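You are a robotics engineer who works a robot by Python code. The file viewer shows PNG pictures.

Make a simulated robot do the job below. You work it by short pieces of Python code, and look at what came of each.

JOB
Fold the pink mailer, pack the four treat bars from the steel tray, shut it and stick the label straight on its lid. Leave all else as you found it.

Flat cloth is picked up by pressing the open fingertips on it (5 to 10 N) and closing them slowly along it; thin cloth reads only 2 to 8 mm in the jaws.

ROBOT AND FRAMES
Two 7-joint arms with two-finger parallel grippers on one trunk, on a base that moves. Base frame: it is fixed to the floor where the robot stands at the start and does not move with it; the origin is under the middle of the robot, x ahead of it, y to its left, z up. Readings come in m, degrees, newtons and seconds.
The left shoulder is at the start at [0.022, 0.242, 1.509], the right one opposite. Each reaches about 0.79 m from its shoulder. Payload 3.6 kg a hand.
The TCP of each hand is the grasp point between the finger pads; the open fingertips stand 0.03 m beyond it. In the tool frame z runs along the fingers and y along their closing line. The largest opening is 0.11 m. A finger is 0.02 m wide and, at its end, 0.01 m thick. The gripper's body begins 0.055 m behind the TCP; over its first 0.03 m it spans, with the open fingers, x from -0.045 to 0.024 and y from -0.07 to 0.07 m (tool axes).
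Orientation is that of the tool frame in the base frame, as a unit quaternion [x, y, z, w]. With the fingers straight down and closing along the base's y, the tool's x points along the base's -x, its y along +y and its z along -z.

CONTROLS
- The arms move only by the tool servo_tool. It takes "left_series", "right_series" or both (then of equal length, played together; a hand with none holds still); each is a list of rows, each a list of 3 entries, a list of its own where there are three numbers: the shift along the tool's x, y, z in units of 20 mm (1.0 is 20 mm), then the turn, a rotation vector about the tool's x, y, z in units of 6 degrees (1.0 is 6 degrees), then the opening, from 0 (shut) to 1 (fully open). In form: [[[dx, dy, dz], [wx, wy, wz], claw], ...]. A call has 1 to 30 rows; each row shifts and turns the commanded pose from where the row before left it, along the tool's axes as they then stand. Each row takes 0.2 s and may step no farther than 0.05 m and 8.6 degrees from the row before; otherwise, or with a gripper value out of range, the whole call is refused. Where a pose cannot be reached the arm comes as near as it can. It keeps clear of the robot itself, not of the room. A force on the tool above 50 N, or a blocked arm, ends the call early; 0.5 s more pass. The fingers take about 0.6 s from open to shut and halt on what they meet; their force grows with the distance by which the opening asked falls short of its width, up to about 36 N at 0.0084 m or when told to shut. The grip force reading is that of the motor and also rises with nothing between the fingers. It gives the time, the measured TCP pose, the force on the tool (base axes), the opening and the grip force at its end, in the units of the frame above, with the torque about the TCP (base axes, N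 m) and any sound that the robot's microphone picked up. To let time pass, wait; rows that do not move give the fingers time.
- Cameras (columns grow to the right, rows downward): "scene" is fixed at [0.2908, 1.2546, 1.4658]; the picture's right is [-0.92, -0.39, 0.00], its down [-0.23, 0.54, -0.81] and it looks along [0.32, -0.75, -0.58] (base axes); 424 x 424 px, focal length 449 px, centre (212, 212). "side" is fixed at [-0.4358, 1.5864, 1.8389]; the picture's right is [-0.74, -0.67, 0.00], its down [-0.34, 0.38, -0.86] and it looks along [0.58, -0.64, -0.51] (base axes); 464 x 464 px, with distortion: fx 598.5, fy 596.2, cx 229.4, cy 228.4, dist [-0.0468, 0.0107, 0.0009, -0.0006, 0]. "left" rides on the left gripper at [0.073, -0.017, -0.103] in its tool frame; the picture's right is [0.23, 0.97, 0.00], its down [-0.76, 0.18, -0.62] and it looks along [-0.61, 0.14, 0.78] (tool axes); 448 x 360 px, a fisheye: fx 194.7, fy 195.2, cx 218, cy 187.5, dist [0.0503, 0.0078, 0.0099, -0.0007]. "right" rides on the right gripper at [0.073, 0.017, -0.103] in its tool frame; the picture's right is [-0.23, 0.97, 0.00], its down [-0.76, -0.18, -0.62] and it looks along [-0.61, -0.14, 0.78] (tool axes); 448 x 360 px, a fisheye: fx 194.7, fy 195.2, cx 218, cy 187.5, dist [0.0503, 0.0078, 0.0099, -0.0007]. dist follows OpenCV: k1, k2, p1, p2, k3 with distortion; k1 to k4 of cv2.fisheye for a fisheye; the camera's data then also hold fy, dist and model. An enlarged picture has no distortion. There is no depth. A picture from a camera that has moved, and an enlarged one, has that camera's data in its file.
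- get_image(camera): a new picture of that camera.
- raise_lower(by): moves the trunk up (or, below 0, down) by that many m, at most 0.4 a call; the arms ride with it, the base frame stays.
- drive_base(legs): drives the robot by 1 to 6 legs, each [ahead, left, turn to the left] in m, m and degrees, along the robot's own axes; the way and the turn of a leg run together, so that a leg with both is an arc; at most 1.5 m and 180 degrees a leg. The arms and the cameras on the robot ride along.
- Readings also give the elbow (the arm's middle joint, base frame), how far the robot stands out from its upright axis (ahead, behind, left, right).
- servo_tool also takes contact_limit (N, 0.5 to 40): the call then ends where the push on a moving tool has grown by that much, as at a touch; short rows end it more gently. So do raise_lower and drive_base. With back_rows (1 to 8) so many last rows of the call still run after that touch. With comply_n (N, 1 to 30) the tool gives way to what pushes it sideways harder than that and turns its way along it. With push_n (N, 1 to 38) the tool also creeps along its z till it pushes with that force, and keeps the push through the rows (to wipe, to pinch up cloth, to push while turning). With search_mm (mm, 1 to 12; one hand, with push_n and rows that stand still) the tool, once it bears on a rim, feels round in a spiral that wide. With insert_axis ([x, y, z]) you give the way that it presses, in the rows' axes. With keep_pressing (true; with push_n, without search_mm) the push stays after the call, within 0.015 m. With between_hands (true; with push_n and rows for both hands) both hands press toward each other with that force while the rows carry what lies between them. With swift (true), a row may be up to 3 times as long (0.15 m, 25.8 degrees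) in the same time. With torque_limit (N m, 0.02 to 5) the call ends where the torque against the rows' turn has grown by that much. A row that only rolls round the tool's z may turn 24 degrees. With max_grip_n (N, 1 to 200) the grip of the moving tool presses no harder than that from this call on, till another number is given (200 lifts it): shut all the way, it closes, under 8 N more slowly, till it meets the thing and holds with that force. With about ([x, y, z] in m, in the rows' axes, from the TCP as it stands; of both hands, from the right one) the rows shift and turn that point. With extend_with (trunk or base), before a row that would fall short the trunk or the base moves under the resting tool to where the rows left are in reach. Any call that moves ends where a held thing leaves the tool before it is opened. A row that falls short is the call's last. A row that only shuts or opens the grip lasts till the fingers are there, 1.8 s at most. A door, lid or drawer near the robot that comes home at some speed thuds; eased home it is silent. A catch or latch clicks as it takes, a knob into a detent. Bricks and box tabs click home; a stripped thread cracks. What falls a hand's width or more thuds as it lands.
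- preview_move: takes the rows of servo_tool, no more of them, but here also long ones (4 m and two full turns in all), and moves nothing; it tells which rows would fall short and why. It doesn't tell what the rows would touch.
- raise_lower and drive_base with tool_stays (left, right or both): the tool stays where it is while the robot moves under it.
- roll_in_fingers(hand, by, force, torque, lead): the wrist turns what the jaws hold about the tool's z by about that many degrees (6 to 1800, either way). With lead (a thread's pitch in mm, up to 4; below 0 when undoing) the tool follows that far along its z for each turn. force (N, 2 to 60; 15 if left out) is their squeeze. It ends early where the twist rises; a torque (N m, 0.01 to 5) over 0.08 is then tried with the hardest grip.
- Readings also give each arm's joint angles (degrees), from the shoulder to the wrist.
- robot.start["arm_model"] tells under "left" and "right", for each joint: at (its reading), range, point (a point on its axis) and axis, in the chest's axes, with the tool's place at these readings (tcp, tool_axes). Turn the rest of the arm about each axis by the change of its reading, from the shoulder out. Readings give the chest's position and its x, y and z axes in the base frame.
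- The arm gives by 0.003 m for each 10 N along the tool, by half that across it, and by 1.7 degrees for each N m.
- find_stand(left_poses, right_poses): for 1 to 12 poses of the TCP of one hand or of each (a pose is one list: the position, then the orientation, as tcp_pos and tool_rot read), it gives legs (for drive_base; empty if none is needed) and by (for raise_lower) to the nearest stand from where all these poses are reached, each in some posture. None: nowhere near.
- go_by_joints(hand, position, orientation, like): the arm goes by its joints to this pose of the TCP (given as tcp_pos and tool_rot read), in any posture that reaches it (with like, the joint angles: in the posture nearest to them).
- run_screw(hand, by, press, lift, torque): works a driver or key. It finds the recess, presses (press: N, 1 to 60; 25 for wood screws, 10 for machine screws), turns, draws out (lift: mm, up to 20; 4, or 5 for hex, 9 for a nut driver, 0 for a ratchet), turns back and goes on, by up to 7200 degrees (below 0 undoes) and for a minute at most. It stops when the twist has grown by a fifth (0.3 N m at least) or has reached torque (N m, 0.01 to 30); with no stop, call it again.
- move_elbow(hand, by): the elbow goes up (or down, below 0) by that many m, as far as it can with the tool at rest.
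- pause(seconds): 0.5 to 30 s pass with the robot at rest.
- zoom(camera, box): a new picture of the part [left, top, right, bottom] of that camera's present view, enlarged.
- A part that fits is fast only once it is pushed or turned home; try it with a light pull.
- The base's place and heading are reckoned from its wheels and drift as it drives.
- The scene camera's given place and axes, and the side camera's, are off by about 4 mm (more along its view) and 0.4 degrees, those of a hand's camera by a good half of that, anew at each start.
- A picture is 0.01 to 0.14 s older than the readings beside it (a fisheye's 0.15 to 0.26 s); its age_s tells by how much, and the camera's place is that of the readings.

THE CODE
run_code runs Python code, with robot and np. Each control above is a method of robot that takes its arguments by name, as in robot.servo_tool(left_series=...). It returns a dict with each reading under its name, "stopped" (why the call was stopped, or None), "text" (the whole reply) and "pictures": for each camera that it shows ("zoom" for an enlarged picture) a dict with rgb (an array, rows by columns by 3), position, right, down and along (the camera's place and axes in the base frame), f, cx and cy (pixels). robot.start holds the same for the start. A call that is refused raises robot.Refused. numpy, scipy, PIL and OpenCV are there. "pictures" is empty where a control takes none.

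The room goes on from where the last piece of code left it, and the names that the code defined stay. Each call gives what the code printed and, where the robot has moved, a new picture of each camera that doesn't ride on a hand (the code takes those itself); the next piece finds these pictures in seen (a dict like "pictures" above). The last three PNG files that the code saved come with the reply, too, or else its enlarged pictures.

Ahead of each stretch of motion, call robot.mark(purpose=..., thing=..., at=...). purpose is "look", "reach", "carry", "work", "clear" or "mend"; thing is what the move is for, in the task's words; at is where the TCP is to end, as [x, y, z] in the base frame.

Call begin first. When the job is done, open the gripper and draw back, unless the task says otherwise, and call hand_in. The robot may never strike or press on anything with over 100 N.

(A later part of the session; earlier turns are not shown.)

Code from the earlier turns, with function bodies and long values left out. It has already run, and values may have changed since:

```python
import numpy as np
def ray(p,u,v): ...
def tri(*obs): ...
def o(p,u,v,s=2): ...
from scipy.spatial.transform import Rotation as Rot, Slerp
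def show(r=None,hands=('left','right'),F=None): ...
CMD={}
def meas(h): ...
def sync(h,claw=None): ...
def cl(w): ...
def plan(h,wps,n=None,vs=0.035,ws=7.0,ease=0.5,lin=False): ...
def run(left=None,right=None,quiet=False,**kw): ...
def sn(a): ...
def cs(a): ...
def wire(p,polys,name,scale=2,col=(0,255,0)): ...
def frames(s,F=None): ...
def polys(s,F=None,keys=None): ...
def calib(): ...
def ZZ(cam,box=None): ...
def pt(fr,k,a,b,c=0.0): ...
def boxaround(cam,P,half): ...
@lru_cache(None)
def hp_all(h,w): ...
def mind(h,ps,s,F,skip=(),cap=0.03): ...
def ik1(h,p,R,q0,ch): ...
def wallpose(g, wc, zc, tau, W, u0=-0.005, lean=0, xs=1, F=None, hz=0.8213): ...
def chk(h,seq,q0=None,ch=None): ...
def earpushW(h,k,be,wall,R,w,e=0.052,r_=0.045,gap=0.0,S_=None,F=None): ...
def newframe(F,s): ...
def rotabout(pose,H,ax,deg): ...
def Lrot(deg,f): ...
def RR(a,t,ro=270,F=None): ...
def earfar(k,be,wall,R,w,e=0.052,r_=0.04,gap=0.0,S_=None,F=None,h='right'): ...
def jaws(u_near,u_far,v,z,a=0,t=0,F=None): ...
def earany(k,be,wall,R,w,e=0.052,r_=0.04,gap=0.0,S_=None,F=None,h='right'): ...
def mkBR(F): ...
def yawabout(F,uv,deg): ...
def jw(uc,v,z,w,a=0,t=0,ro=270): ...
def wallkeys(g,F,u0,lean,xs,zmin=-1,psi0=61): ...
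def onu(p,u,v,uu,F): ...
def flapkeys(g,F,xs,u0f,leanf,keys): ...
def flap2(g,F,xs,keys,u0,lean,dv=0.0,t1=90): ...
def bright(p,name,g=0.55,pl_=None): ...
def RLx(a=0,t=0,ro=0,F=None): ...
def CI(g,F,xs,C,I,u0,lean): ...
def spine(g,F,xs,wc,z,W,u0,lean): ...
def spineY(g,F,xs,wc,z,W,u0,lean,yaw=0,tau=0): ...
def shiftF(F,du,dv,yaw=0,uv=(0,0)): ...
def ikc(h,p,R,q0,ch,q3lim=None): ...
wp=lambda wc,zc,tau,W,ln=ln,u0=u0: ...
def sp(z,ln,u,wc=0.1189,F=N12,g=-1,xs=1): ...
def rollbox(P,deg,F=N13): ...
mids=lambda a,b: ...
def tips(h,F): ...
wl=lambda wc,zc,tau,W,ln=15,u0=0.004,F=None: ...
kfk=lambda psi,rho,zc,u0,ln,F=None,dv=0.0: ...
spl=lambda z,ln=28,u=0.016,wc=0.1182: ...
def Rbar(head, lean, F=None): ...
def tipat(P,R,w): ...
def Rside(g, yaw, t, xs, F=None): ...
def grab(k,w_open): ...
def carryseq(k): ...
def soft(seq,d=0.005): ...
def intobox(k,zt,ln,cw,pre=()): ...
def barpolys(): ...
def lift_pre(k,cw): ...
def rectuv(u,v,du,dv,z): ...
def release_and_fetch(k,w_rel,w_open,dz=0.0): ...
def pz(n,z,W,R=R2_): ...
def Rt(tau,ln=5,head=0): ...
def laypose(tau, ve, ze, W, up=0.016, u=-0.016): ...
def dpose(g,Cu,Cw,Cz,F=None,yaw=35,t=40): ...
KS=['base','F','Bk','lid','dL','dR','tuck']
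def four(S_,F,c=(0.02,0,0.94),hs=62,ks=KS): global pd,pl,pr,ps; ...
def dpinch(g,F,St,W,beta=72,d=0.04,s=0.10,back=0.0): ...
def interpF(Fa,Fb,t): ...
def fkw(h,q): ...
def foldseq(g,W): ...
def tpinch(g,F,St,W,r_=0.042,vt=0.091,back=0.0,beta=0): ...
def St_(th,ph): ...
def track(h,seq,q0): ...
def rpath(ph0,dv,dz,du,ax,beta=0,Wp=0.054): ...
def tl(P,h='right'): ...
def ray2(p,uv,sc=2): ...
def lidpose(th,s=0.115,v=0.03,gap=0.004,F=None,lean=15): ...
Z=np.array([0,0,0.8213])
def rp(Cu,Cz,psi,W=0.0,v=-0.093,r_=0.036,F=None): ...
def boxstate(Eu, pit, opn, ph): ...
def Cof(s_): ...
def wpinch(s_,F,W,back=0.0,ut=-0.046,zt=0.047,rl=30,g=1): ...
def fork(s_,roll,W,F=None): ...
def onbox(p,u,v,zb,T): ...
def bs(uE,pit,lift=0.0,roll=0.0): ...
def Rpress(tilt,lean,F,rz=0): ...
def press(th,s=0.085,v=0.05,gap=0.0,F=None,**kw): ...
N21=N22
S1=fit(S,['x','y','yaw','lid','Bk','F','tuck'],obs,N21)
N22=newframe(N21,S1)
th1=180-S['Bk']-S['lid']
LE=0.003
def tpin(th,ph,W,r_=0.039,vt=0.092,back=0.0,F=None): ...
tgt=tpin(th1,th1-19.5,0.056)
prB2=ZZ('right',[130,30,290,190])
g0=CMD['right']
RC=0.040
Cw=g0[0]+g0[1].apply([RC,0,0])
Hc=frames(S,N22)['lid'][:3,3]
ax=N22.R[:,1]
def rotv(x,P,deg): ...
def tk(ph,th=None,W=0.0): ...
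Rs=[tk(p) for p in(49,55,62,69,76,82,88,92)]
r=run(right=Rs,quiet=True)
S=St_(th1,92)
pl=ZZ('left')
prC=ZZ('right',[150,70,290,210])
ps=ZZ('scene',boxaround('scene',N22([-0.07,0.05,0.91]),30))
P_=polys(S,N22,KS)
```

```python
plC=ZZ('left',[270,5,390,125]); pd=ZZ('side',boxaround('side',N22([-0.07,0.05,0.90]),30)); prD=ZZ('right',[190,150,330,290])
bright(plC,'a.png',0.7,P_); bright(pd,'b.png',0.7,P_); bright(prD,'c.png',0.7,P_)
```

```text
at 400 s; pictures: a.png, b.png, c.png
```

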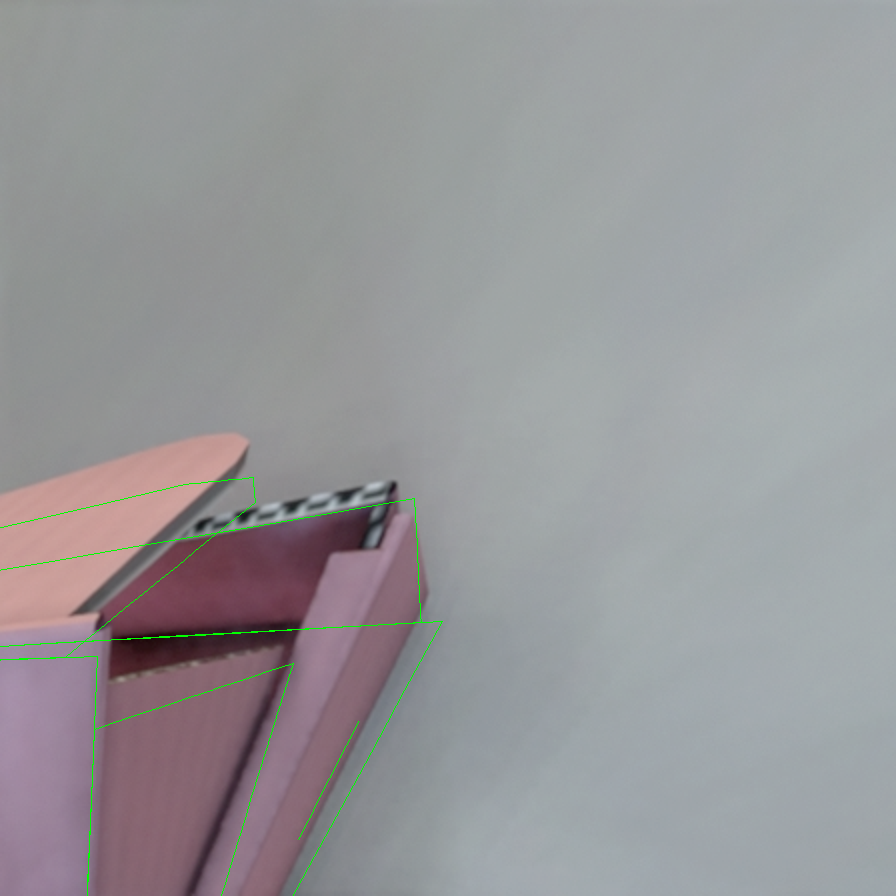

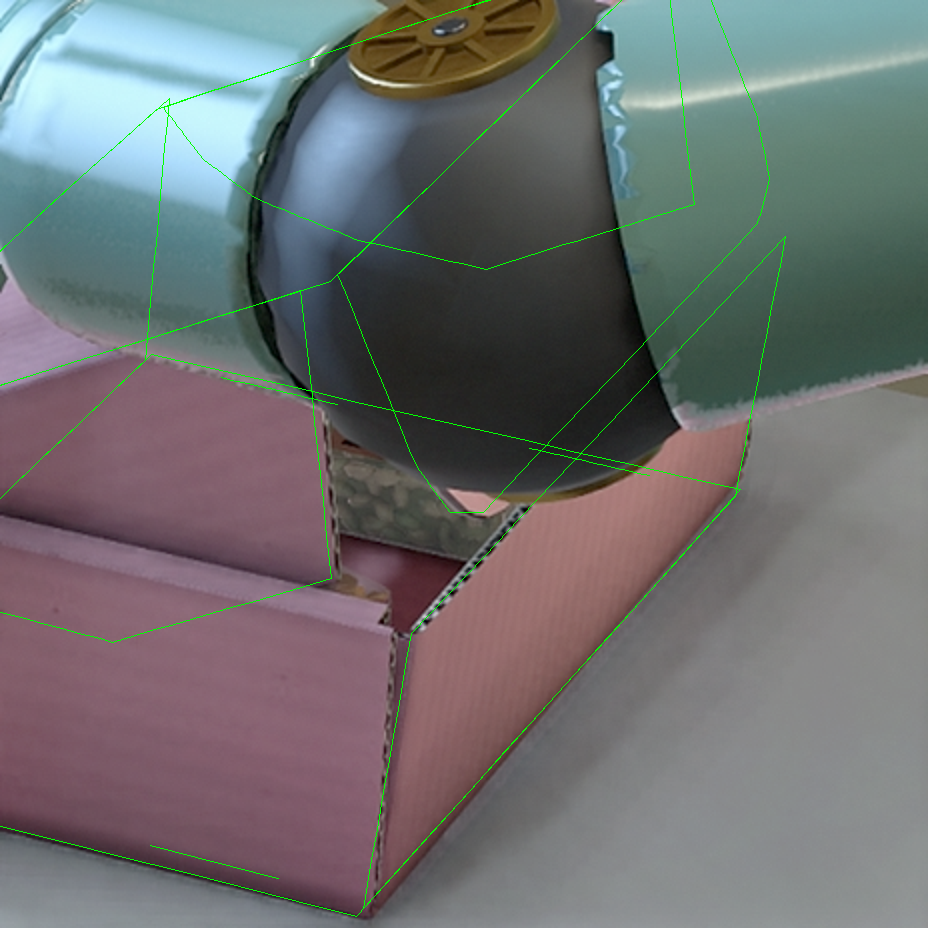

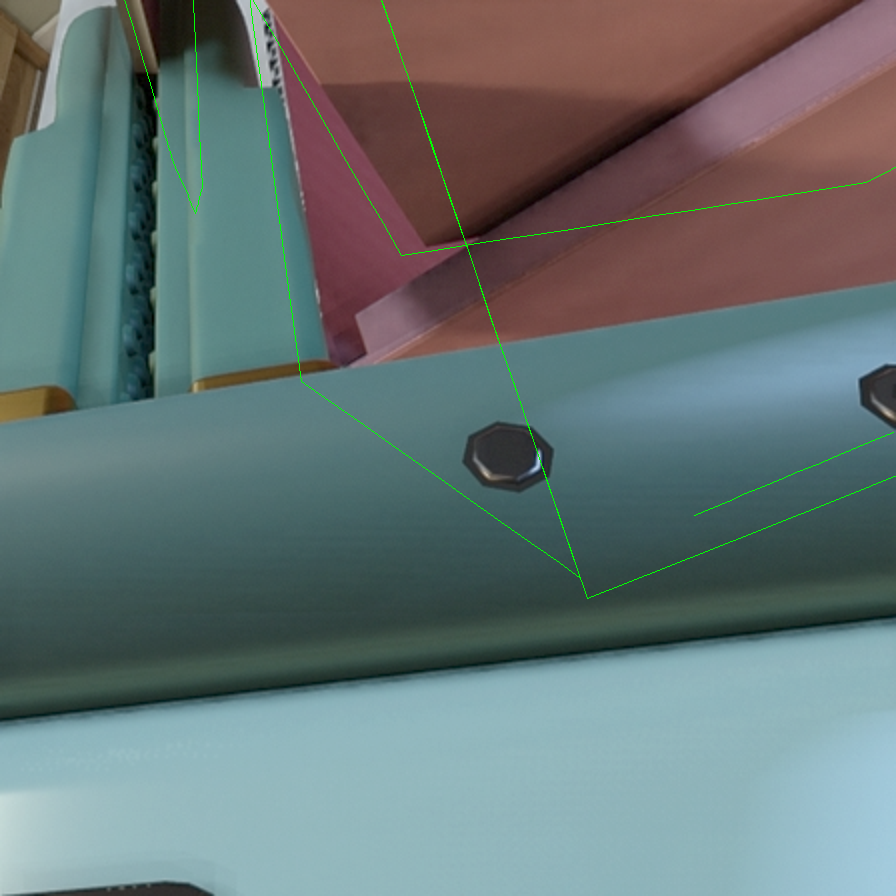

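```python
def T3(*ob):
    X,e_=tri(*[o(p,u,v) for p,u,v in ob]); return (N22.inv(X)-Z).round(4),e_
print('wall top L',T3((ps,486,637),(pd,414,632),(plC,393,488)))
print('tip L',T3((ps,524,501),(pd,490,513),(plC,240,440)))
print('crease L',T3((ps,392,269),(plC,96,618)))
# from the scene camera alone, on known v planes
def onv(p,u,v,vv,F=N22):
    o_,d=ray(*o(p,u,v)); a=F.inv(o_); b=d@F.R; return (a+b*(vv-a[1])/b[1]-Z).round(4)
for nm,uv,vv in(('wall top',(486,637),0.119),('wall top mid',(497,500),0.04),('crease',(392,269),0.107),('tip',(524,501),0.087),('tip 0.048',(470,437),0.107)): print(nm,onv(ps,*uv,vv))
for nm,uv,vv in(('wall top',(393,488),0.119),('crease',(96,618),0.107),('tip',(240,440),0.087)): print('left',nm,onv(plC,*uv,vv))
fr=frames(S,N22)
for nm,k,ab in(('Ftop','F',(0.073,-0.12)),('C','tuck',(0,0.108)),('tip','tuck',(0.068,0.088))): print('model',nm,(N22.inv(pt(fr,k,*ab))-Z).round(4))
```

```text
wall top L (array([-0.0865,  0.1157,  0.0713]), [0.0, 0.0012, 0.0012])
tip L (array([-0.092 ,  0.0957,  0.0929]), [0.0007, 0.0015, 0.0011])
crease L (array([-0.0609,  0.1089,  0.1472]), [0.0006, 0.0006])
wall top [-0.0865  0.119   0.0729]
wall top mid [-0.0855  0.04    0.0685]
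crease [-0.0602  0.107   0.1462]
tip [-0.0914  0.087   0.0895]
tip 0.048 [-0.0791  0.107   0.1114]
left wall top [-0.0827  0.119   0.0901]
left crease [-0.062   0.107   0.1439]
left tip [-0.0992  0.087   0.0689]
model Ftop [-0.0857  0.1187  0.0719]
model C [-0.0579  0.1068  0.1487]
model tip [-0.0888  0.087   0.0889]
at 400 s; pictures: none, as the robot has not moved
```

```python
Rs=[tk(p) for p in(95,98.5,101,102.5)]
r=run(right=Rs,quiet=True); show(F=N22); print(r.get('heard'))
print('err',(meas('right')[0]-CMD['right'][0])@N22.R*1000,np.degrees((CMD['right'][1].inv()*meas('right')[1]).as_rotvec()))
S=St_(th1,102.5); prC=ZZ('right',[170,110,270,210]); ps=ZZ('scene',boxaround('scene',N22([-0.07,0.05,0.91]),30)); plC=ZZ('left',[270,5,390,125])
P_=polys(S,N22,KS); bright(prC,'a.png',0.7); bright(ps,'b.png',0.7); bright(plC,'c.png',0.7)
```

```text
t 401.0 stopped: None
  left tcp(box) [0.0152 0.069  0.9622] F [-0.6617  0.6725  4.7   ] T [-0.0685  0.0575  0.01  ] w 0.0 gf 27.9 
     q [76.7, 25.6, -78.9, 67.8, 137.4, -72.6, 35.6] elbow [0.4152, 0.2899, 1.1222]
  right tcp(box) [-0.0724 -0.1195  0.9321] F [0.3574 0.6342 0.    ] T [-0.0192  0.2205 -0.06  ] w 0.0017 gf 36.4 
     q [77.6, 44.5, -116.0, 75.6, -139.9, -75.3, 82.1] elbow [0.5357, -0.4958, 1.1263]
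None
err [-1.1848  2.4815 -0.7306] [ 0.1585 -0.6802  1.2119]
at 401 s; pictures: scene, side, a.png, b.png, c.png
```

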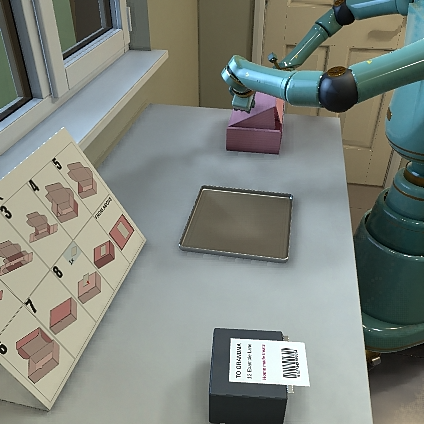

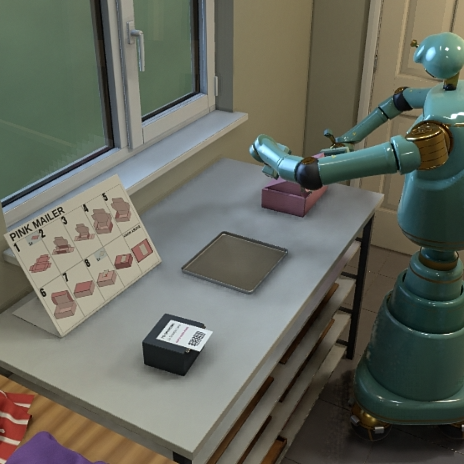

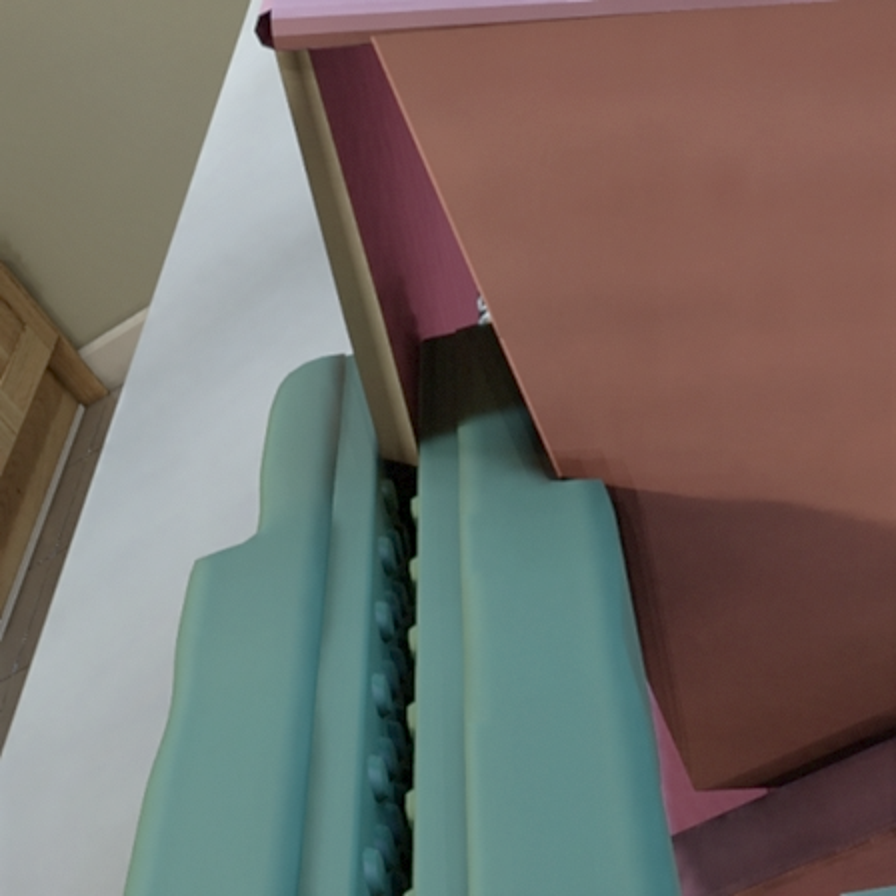

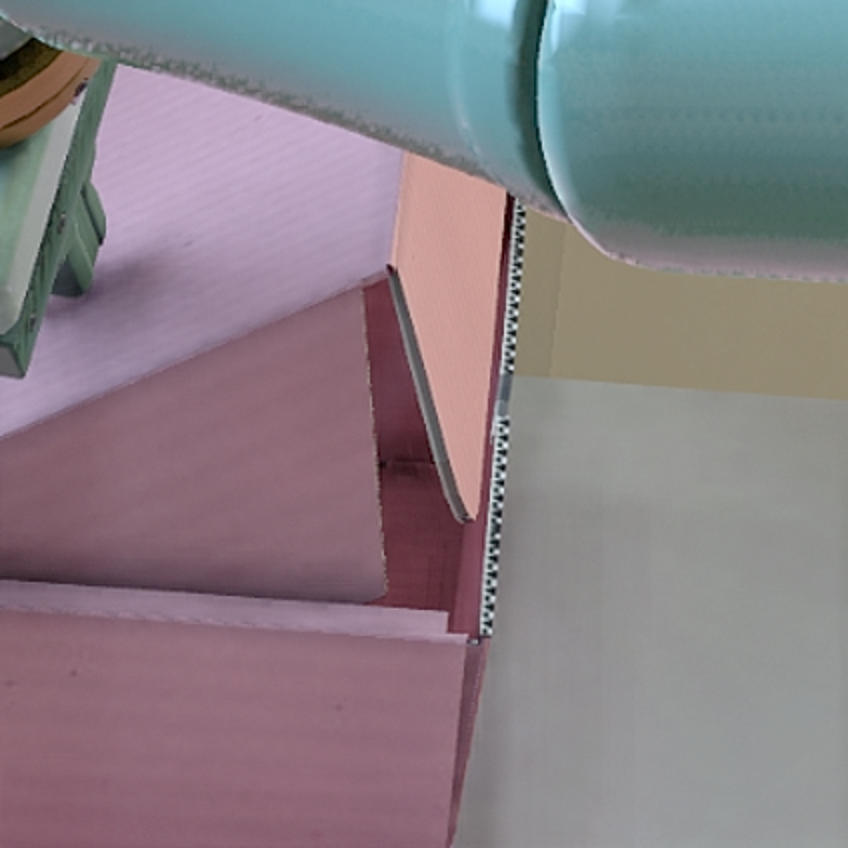

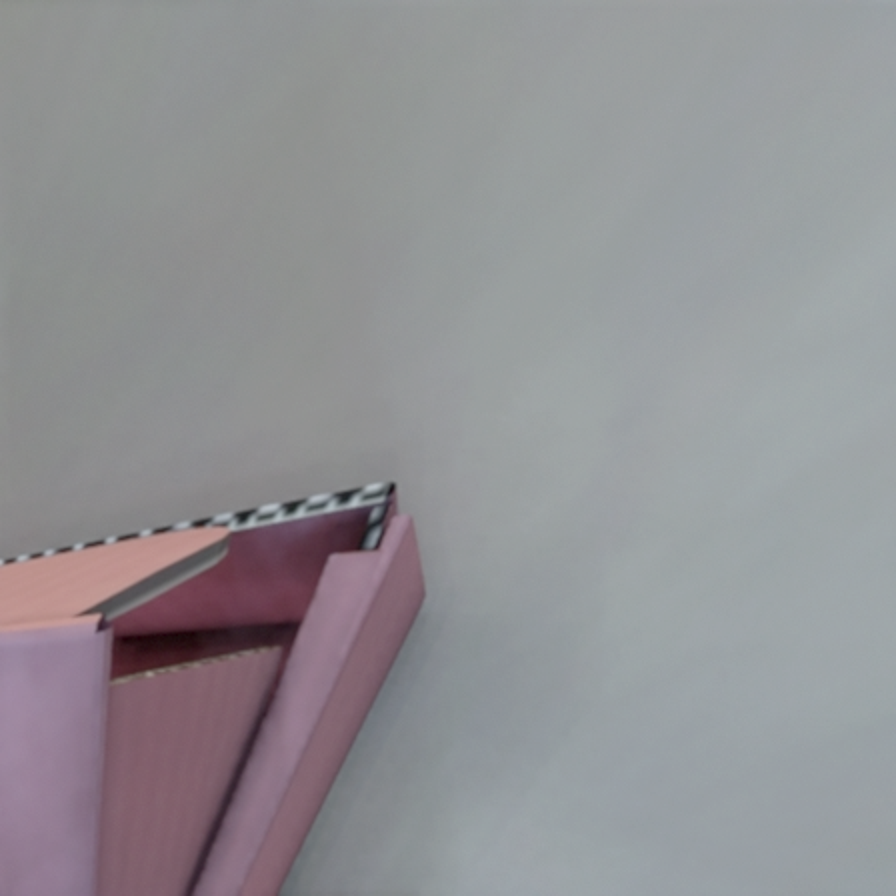

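```python
C_=onv(ps,392,269,0.107); Tp=onv(ps,470,521,0.087); Wt=onv(ps,486,637,0.119); print(C_,Tp,Wt, T3((ps,470,521),(plC,222,536)))
H_=np.array([0.0765,0.073]); d_=Tp[[0,2]]-H_; Lc=C_[[0,2]]-H_
print('theta',np.degrees(np.arctan2(Lc[1],-Lc[0])),'tuck dir',np.degrees(np.arctan2(Tp[2]-C_[2],-(Tp[0]-C_[0]))),'len',np.hypot(*(Tp-C_)[[0,2]]))
for dth in(0,2,4,5,6,8,9,10):
    Q=np.array([[cs(dth),-sn(dth)],[sn(dth),cs(dth)]]); t_=H_+Q@d_
    x=tk(102.5,th1-dth); Wp=N22.inv(x[1].apply(hp_all('right',0.002))+x[0])-Z; m=(Wp[:,1]>-0.125)
    print(dth,t_.round(4),'lowest finger point over the box',Wp[m,2].min().round(4))
```

```text
[-0.0602  0.107   0.1462] [-0.0806  0.087   0.0841] [-0.0865  0.119   0.0729] (array([-0.0815,  0.095 ,  0.0879]), [0.0009, 0.0009])
theta 28.168121090755847 tuck dir -71.81452324138762 len 0.06536489883721996
0 [-0.0806  0.0841] lowest finger point over the box 0.0973
2 [-0.0809  0.0786] lowest finger point over the box 0.0926
4 [-0.081   0.0731] lowest finger point over the box 0.0878
5 [-0.081   0.0704] lowest finger point over the box 0.0854
6 [-0.0809  0.0676] lowest finger point over the box 0.083
8 [-0.0806  0.0621] lowest finger point over the box 0.0783
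9 [-0.0804  0.0594] lowest finger point over the box 0.0759
10 [-0.0801  0.0567] lowest finger point over the box 0.0735
at 401 s; pictures: none, as the robot has not moved
```

```python
cL=CMD['left']; b0=press(29,v=0.055,F=N22)
def lp(th): 
    x=press(th,v=0.055,F=N22); return [cL[0]+x[0]-b0[0],cL[1],0.0]
ds=(1.2,3.0,5.0,6.8,7.8)
Rs=[tk(102.5,th1-d) for d in ds]; Ls=[lp(29-d) for d in ds]
robot.mark(purpose='work',thing='tuck the flap inside the front wall of the pink mailer',at=[float(x) for x in Rs[-1][0]])
r=run(left=Ls,right=Rs,quiet=True); show(F=N22); print(r.get('heard'))
prC=ZZ('right',[170,110,310,250]); ps=ZZ('scene',boxaround('scene',N22([-0.07,0.05,0.91]),30)); plC=ZZ('left',[230,5,390,165])
bright(prC,'a.png',0.7); bright(ps,'b.png',0.7); bright(plC,'c.png',0.7)
```

```text
t 402.4 stopped: None
  left tcp(box) [0.011  0.067  0.9538] F [ 0.7905 -1.4231  4.6   ] T [-0.0875  0.0209  0.05  ] w 0.0 gf 28.5 
     q [75.5, 25.9, -78.9, 68.5, 136.5, -71.3, 35.0] elbow [0.4118, 0.2911, 1.1168]
  right tcp(box) [-0.076  -0.1212  0.9114] F [1.1396 0.0358 0.5   ] T [ 0.2853  0.3327 -0.05  ] w 0.0017 gf 35.9 
     q [73.4, 43.2, -113.9, 72.2, -139.6, -77.4, 73.8] elbow [0.5316, -0.4899, 1.109]
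None
at 402 s; pictures: scene, side, a.png, b.png, c.png
```

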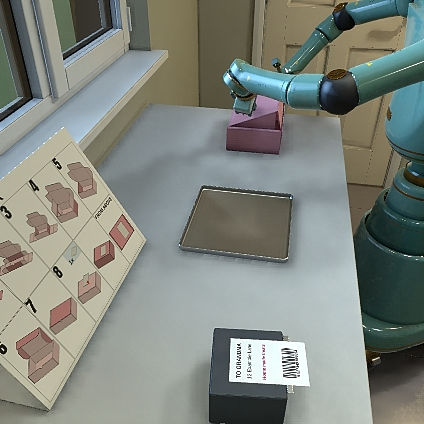

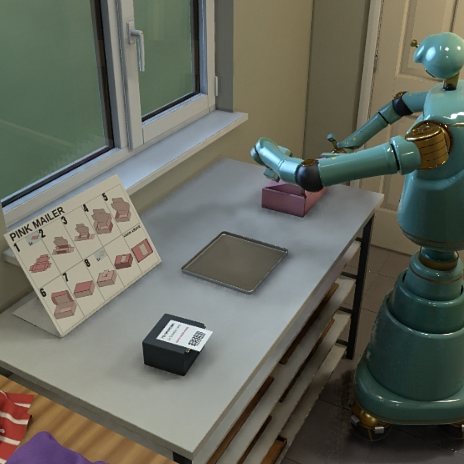

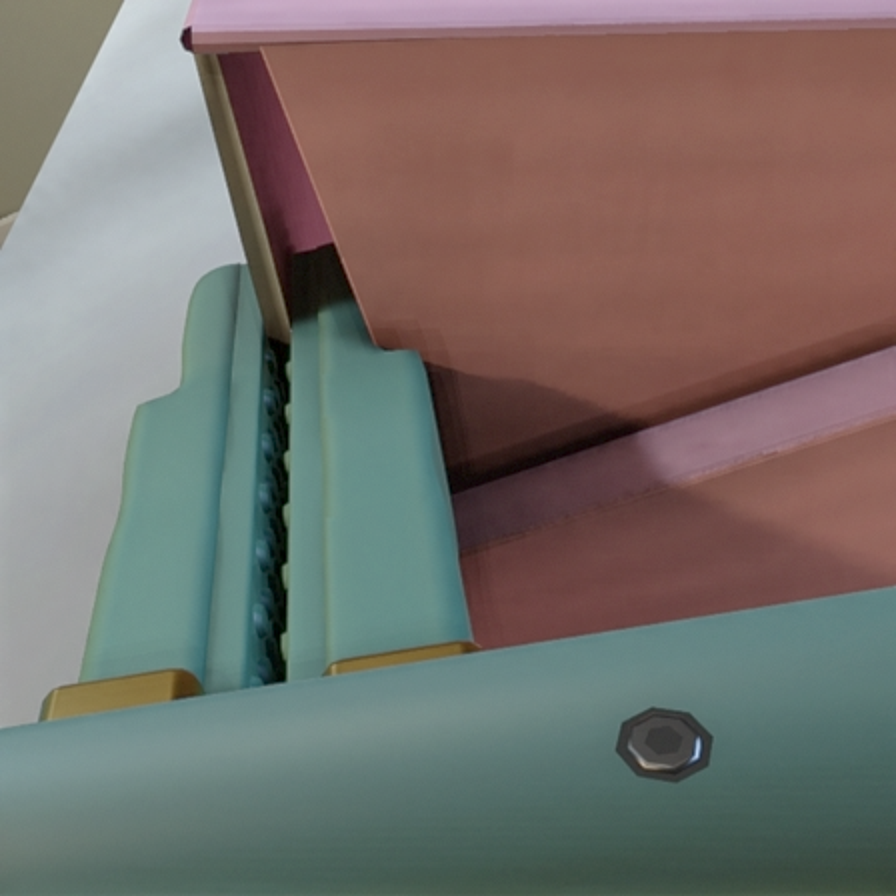

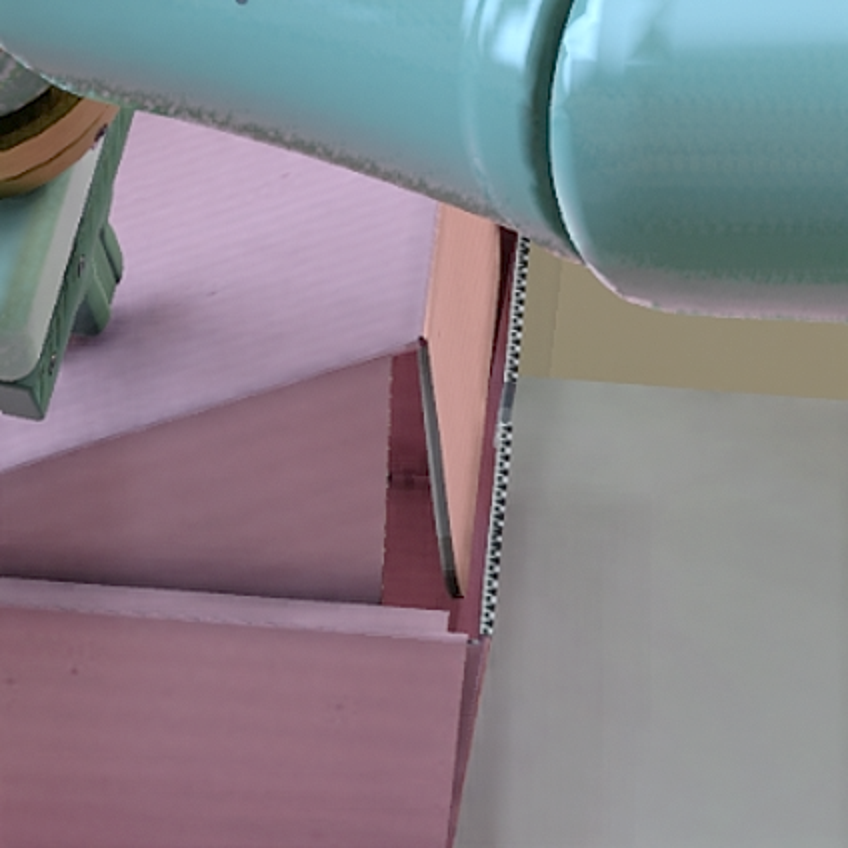

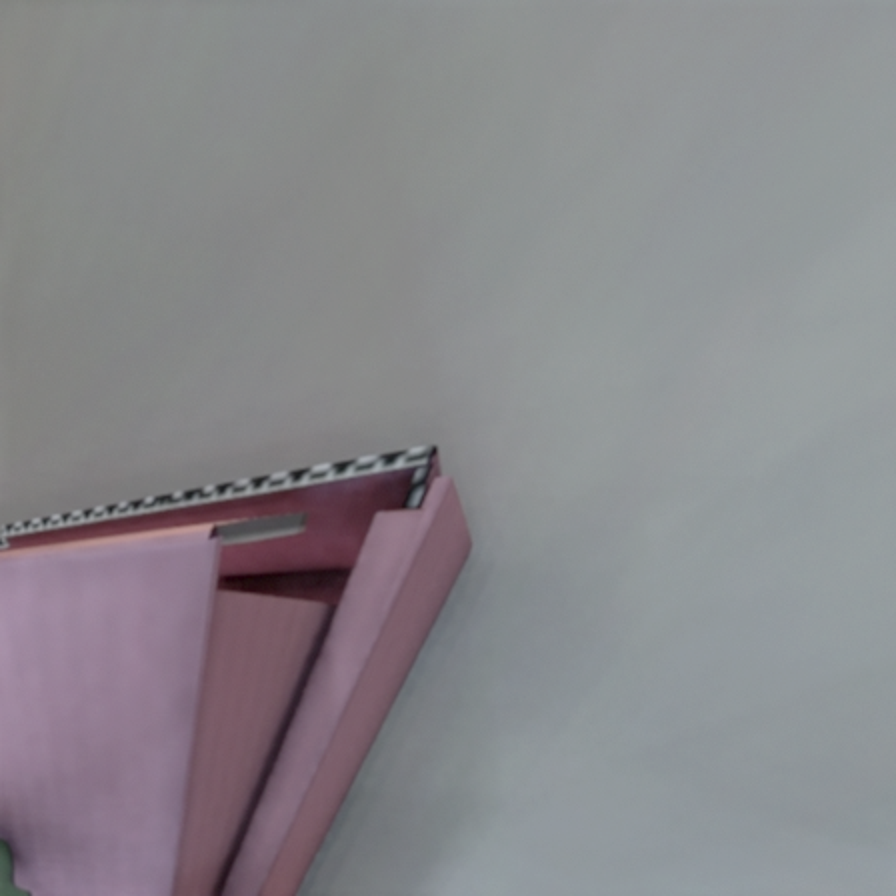

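```python
x1=tk(99.5,th1-7.8); x2=[x1[0]+x1[1].apply([0,-0.0028,0]),x1[1],cl(0.008)]
x3=[x2[0]+x2[1].apply([0.001,0,-0.018]),x2[1],cl(0.008)]; x4=[x2[0]+x2[1].apply([0.003,-0.001,-0.04]),x2[1],cl(0.008)]; x5=[x2[0]+x2[1].apply([0.012,-0.002,-0.055]),x2[1],cl(0.008)]
robot.mark(purpose='clear',thing='let go of the tuck flap',at=[float(x) for x in x5[0]])
r=run(right=[x1,x2,x2,x3,x4,x5],quiet=True); show(F=N22); print(r.get('heard'))
ps=ZZ('scene',boxaround('scene',N22([-0.07,0.05,0.91]),30)); pr=ZZ('right'); bright(ps,'a.png',0.7); bright(pr,'b.png',0.7)
```

```text
t 404.0 stopped: None
  left tcp(box) [0.01   0.0672 0.9517] F [-0.9409 -0.4946  1.9   ] T [-0.0634  0.0357  0.    ] w 0.0 gf 28.1 
     q [75.5, 25.9, -79.0, 68.5, 136.4, -71.5, 35.1] elbow [0.4123, 0.2915, 1.1165]
  right tcp(box) [-0.0803 -0.1763  0.9225] F [-0.3466  0.6999  0.1   ] T [0.019  0.0366 0.01  ] w 0.0075 gf 0.1 
     q [75.2, 48.5, -115.1, 70.5, -139.1, -85.6, 81.4] elbow [0.5237, -0.5149, 1.1235]
None
at 404 s; pictures: scene, side, a.png, b.png
```

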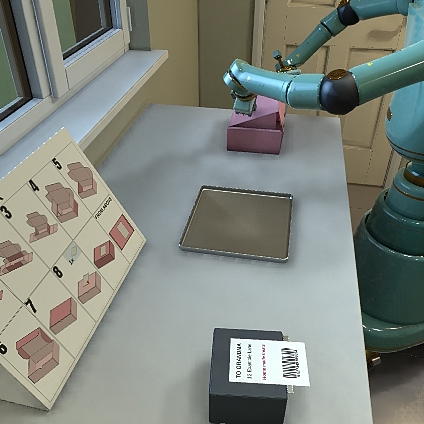

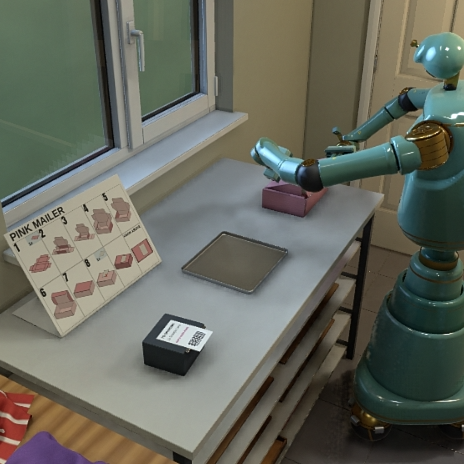

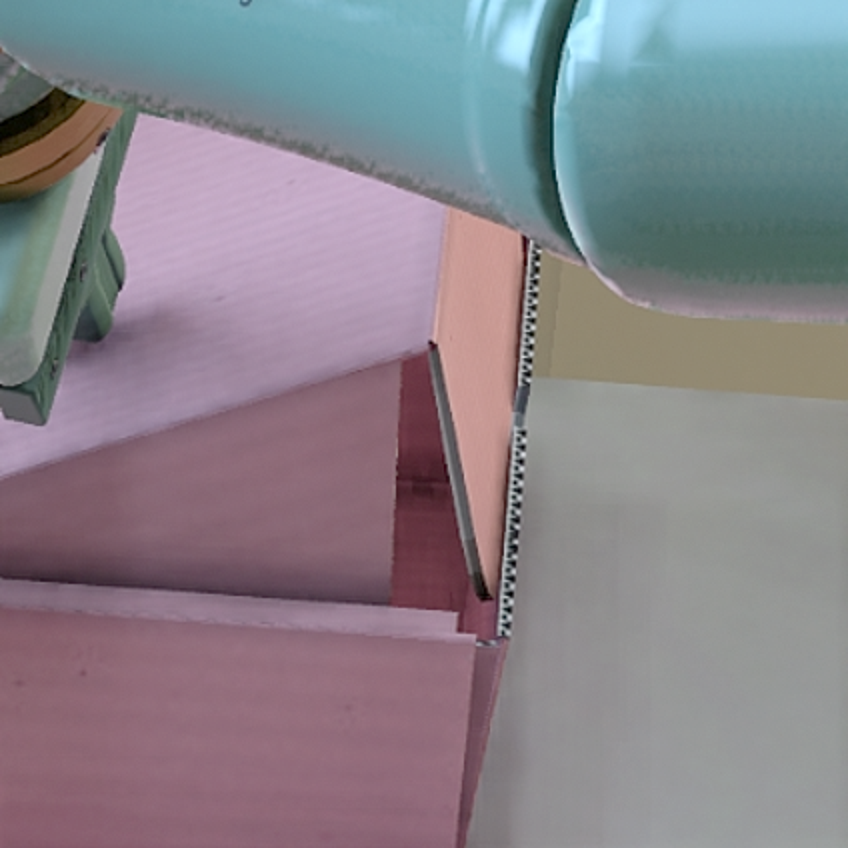

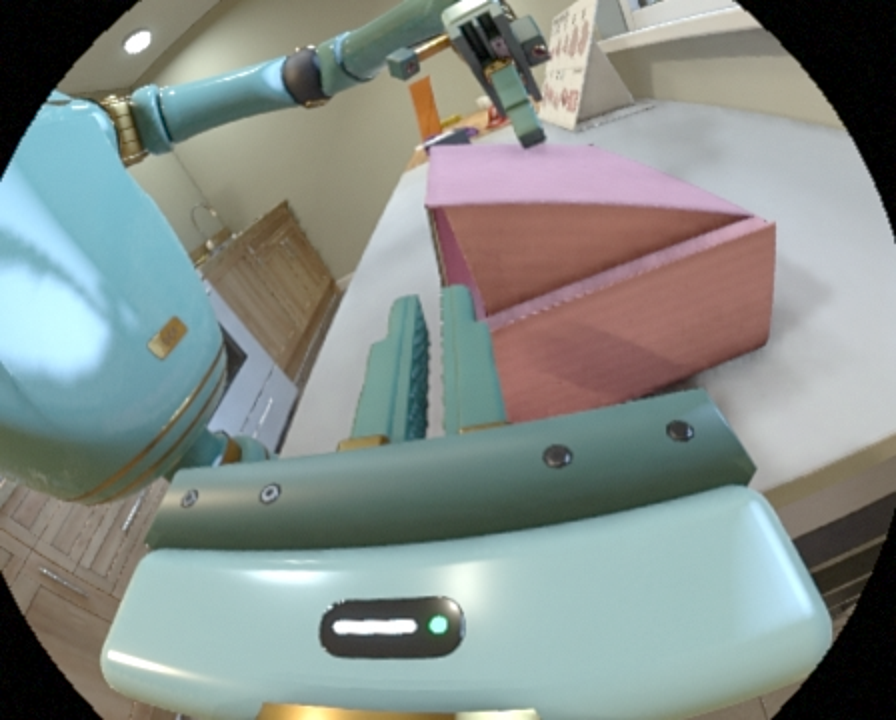

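```python
Ls=[lp(t) for t in(20,17.5,14.5,11.5,8.5,6,3.8,2,0.8,0)]
robot.mark(purpose='work',thing='press the lid of the pink mailer shut',at=[float(x) for x in Ls[-1][0]])
r=run(left=Ls,quiet=True,contact_limit=22); show(F=N22,hands=('left',)); print(r.get('heard'))
S=St_(0,88); four(S,N22,c=(-0.0,0,0.88))
```

```text
t 406.5 stopped: None
  left tcp(box) [0.0029 0.0689 0.9234] F [0.404  0.8287 4.8   ] T [-0.0148  0.0241  0.01  ] w 0.0 gf 27.8 
     q [72.2, 25.5, -78.8, 67.6, 134.4, -69.4, 32.2] elbow [0.4051, 0.2869, 1.1027]
None
at 407 s; pictures: scene, side, lr.png, a.png, b.png
```

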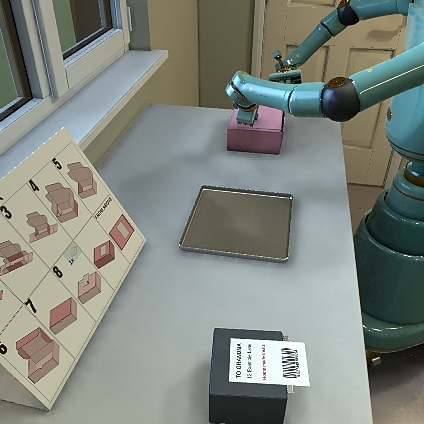

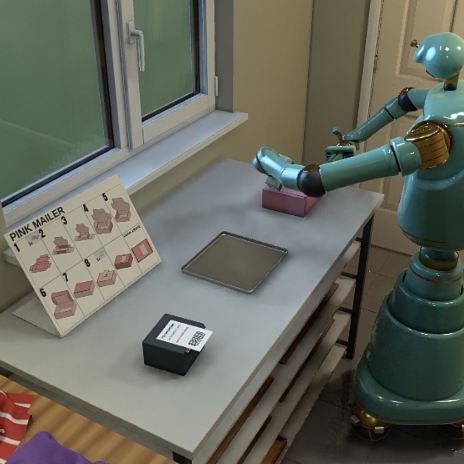

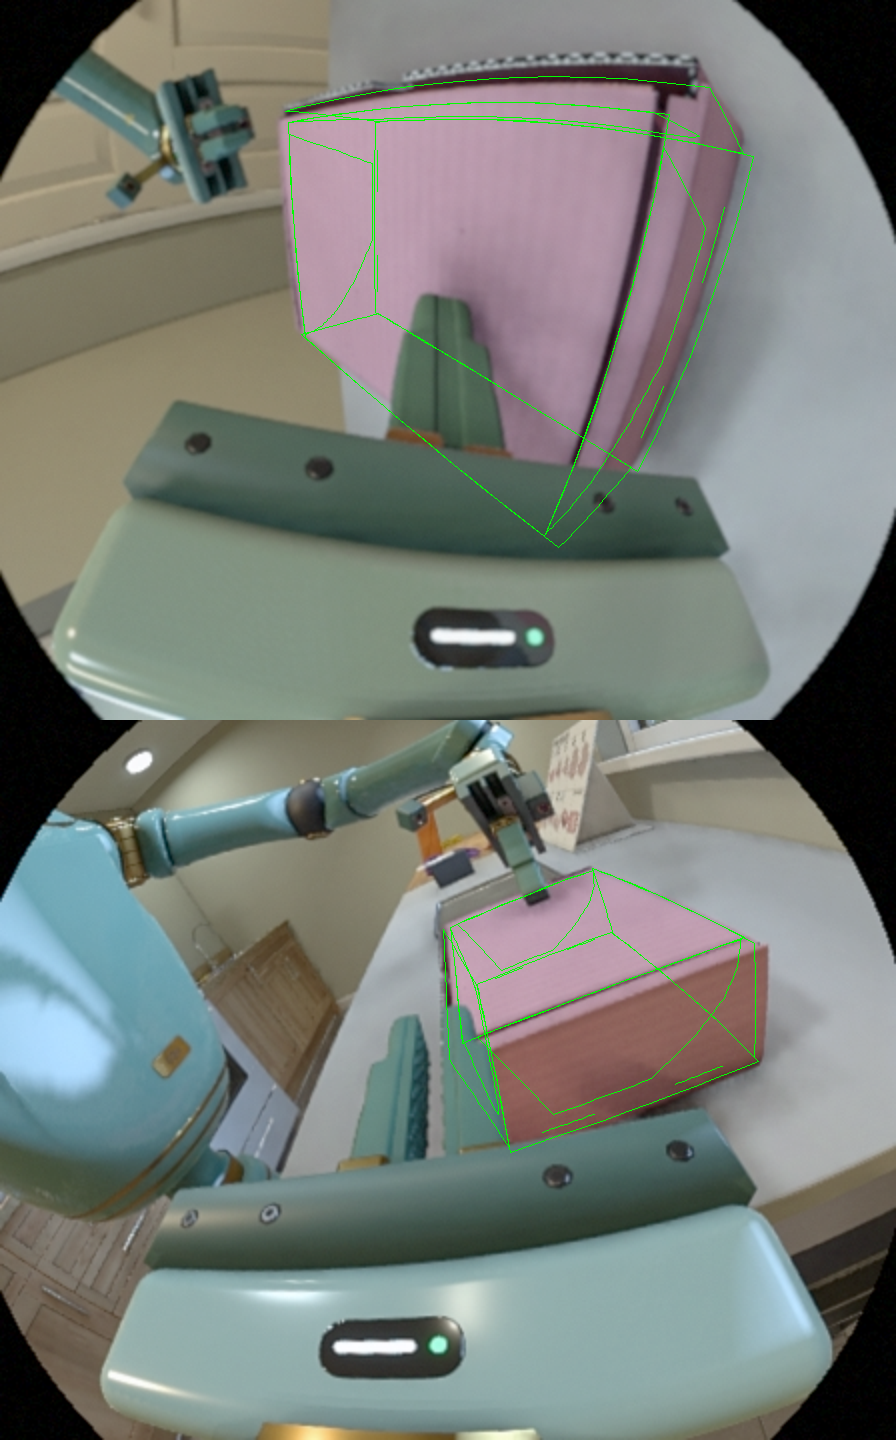

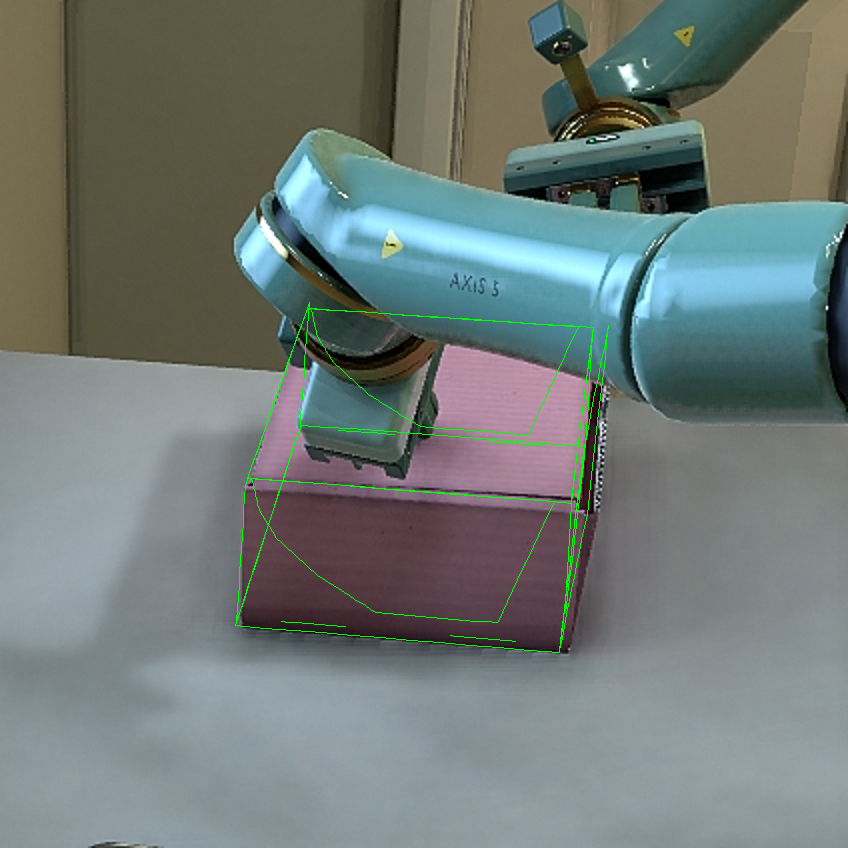

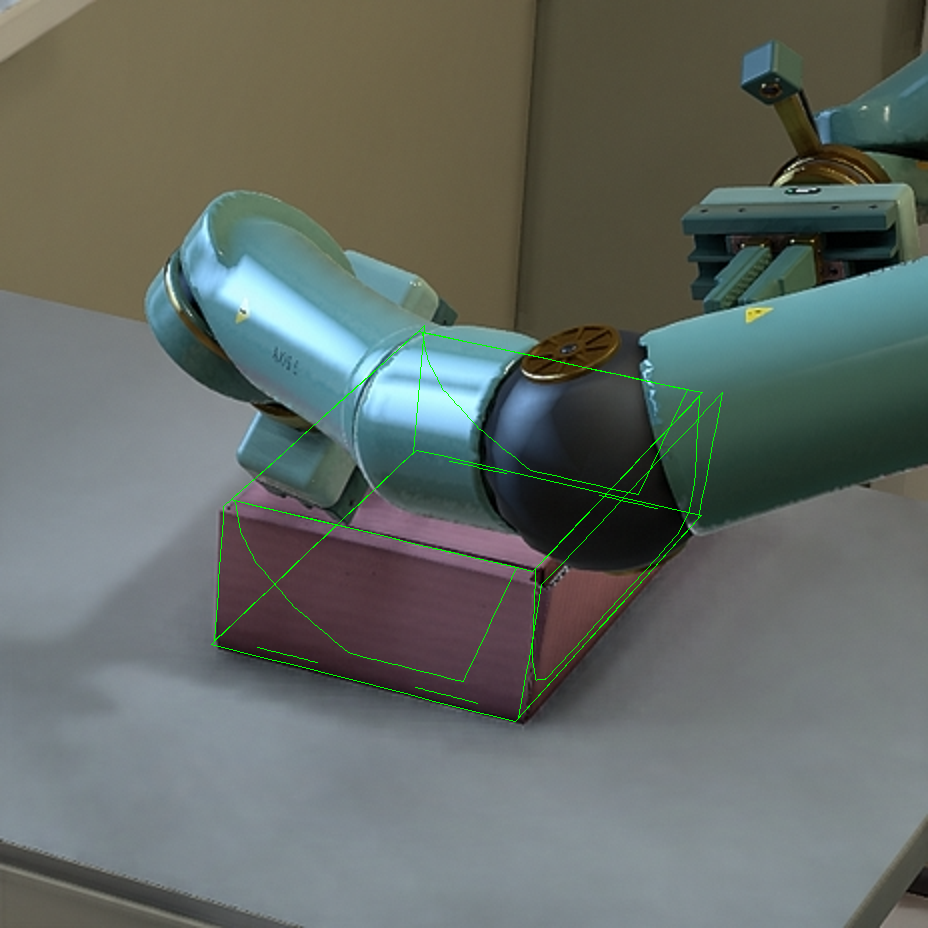

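```python
Ls=[lp(t) for t in(-1,-2,-3,-4)]
r=run(left=Ls,quiet=True,contact_limit=7); show(F=N22,hands=('left',)); print(r.get('heard'))
ps=ZZ('scene',boxaround('scene',N22([-0.03,0.1,0.88]),32)); pr=ZZ('right',[190,60,400,240]); bright(ps,'a.png',0.7); bright(pr,'b.png',0.7)
```

```text
t 408.1 stopped: stopped in row 4 (left hand): the force on the tool changed by as much as was asked; the commanded pose now lies on the row's line, as far along as the tool got
  left tcp(box) [0.0032 0.0694 0.9218] F [ 0.4987 -1.3532  2.7   ] T [-0.0459 -0.0199  0.04  ] w 0.0 gf 27.6 
     q [71.7, 25.6, -78.6, 67.8, 134.2, -69.2, 32.0] elbow [0.4083, 0.2879, 1.0981]
None
at 408 s; pictures: scene, side, a.png, b.png
```

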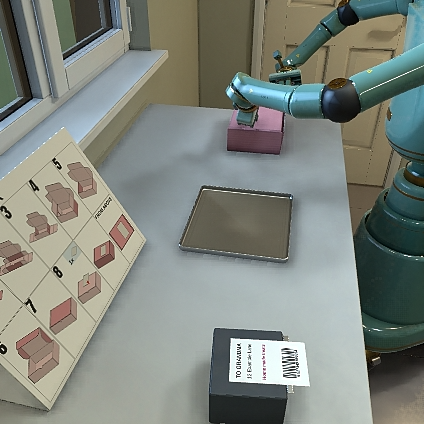

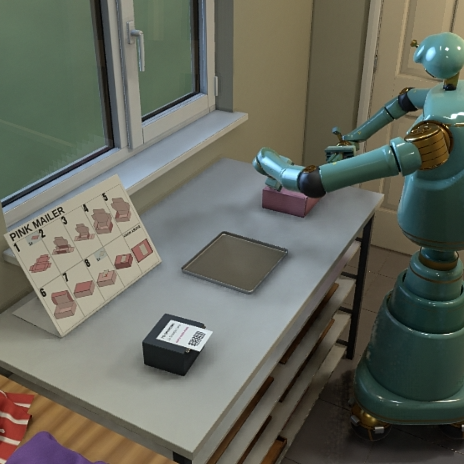

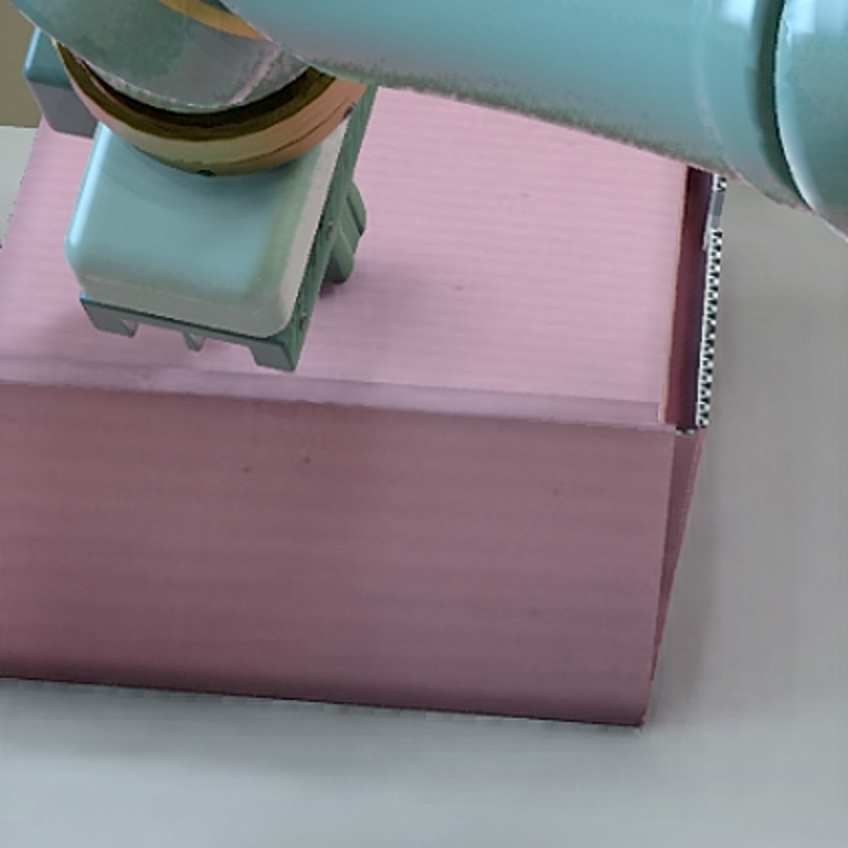

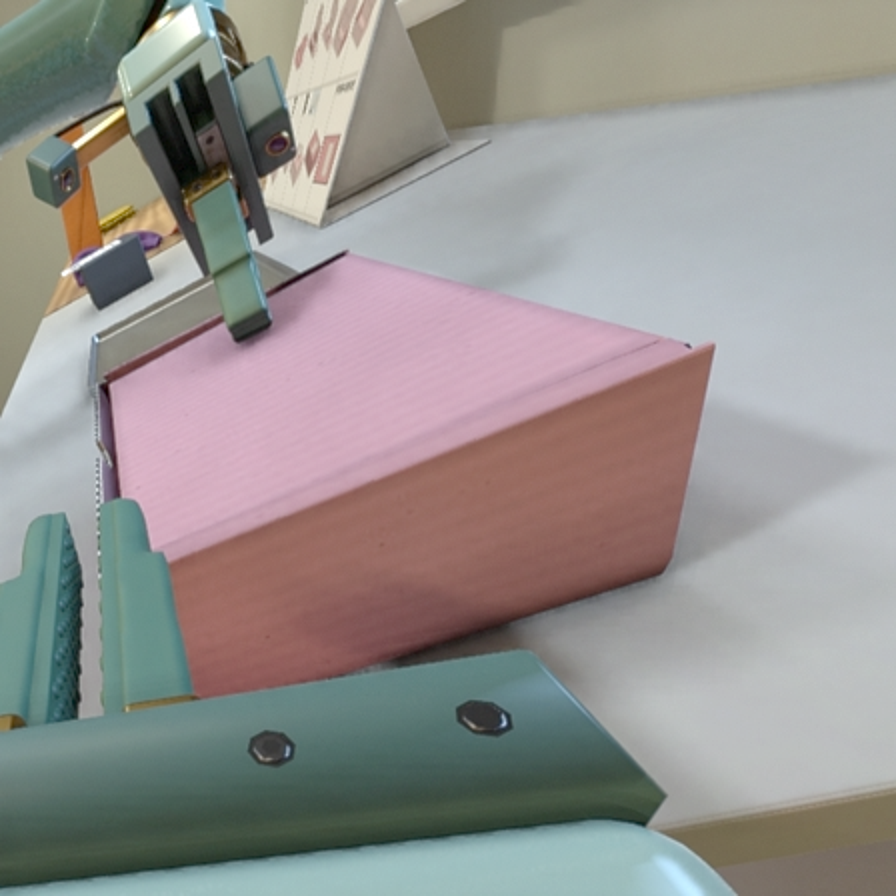

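```python
sync('left',0.0); sync('right',cl(0.008))
pS=ZZ('scene',[200,314,320,424]); pD=ZZ('side',[132,300,222,390]); pC=ZZ('scene',[60,190,150,280])
bright(pS,'a.png',0.9); bright(pD,'b.png',0.8); bright(pC,'c.png',0.9)
```

```text
at 408 s; pictures: a.png, b.png, c.png
```

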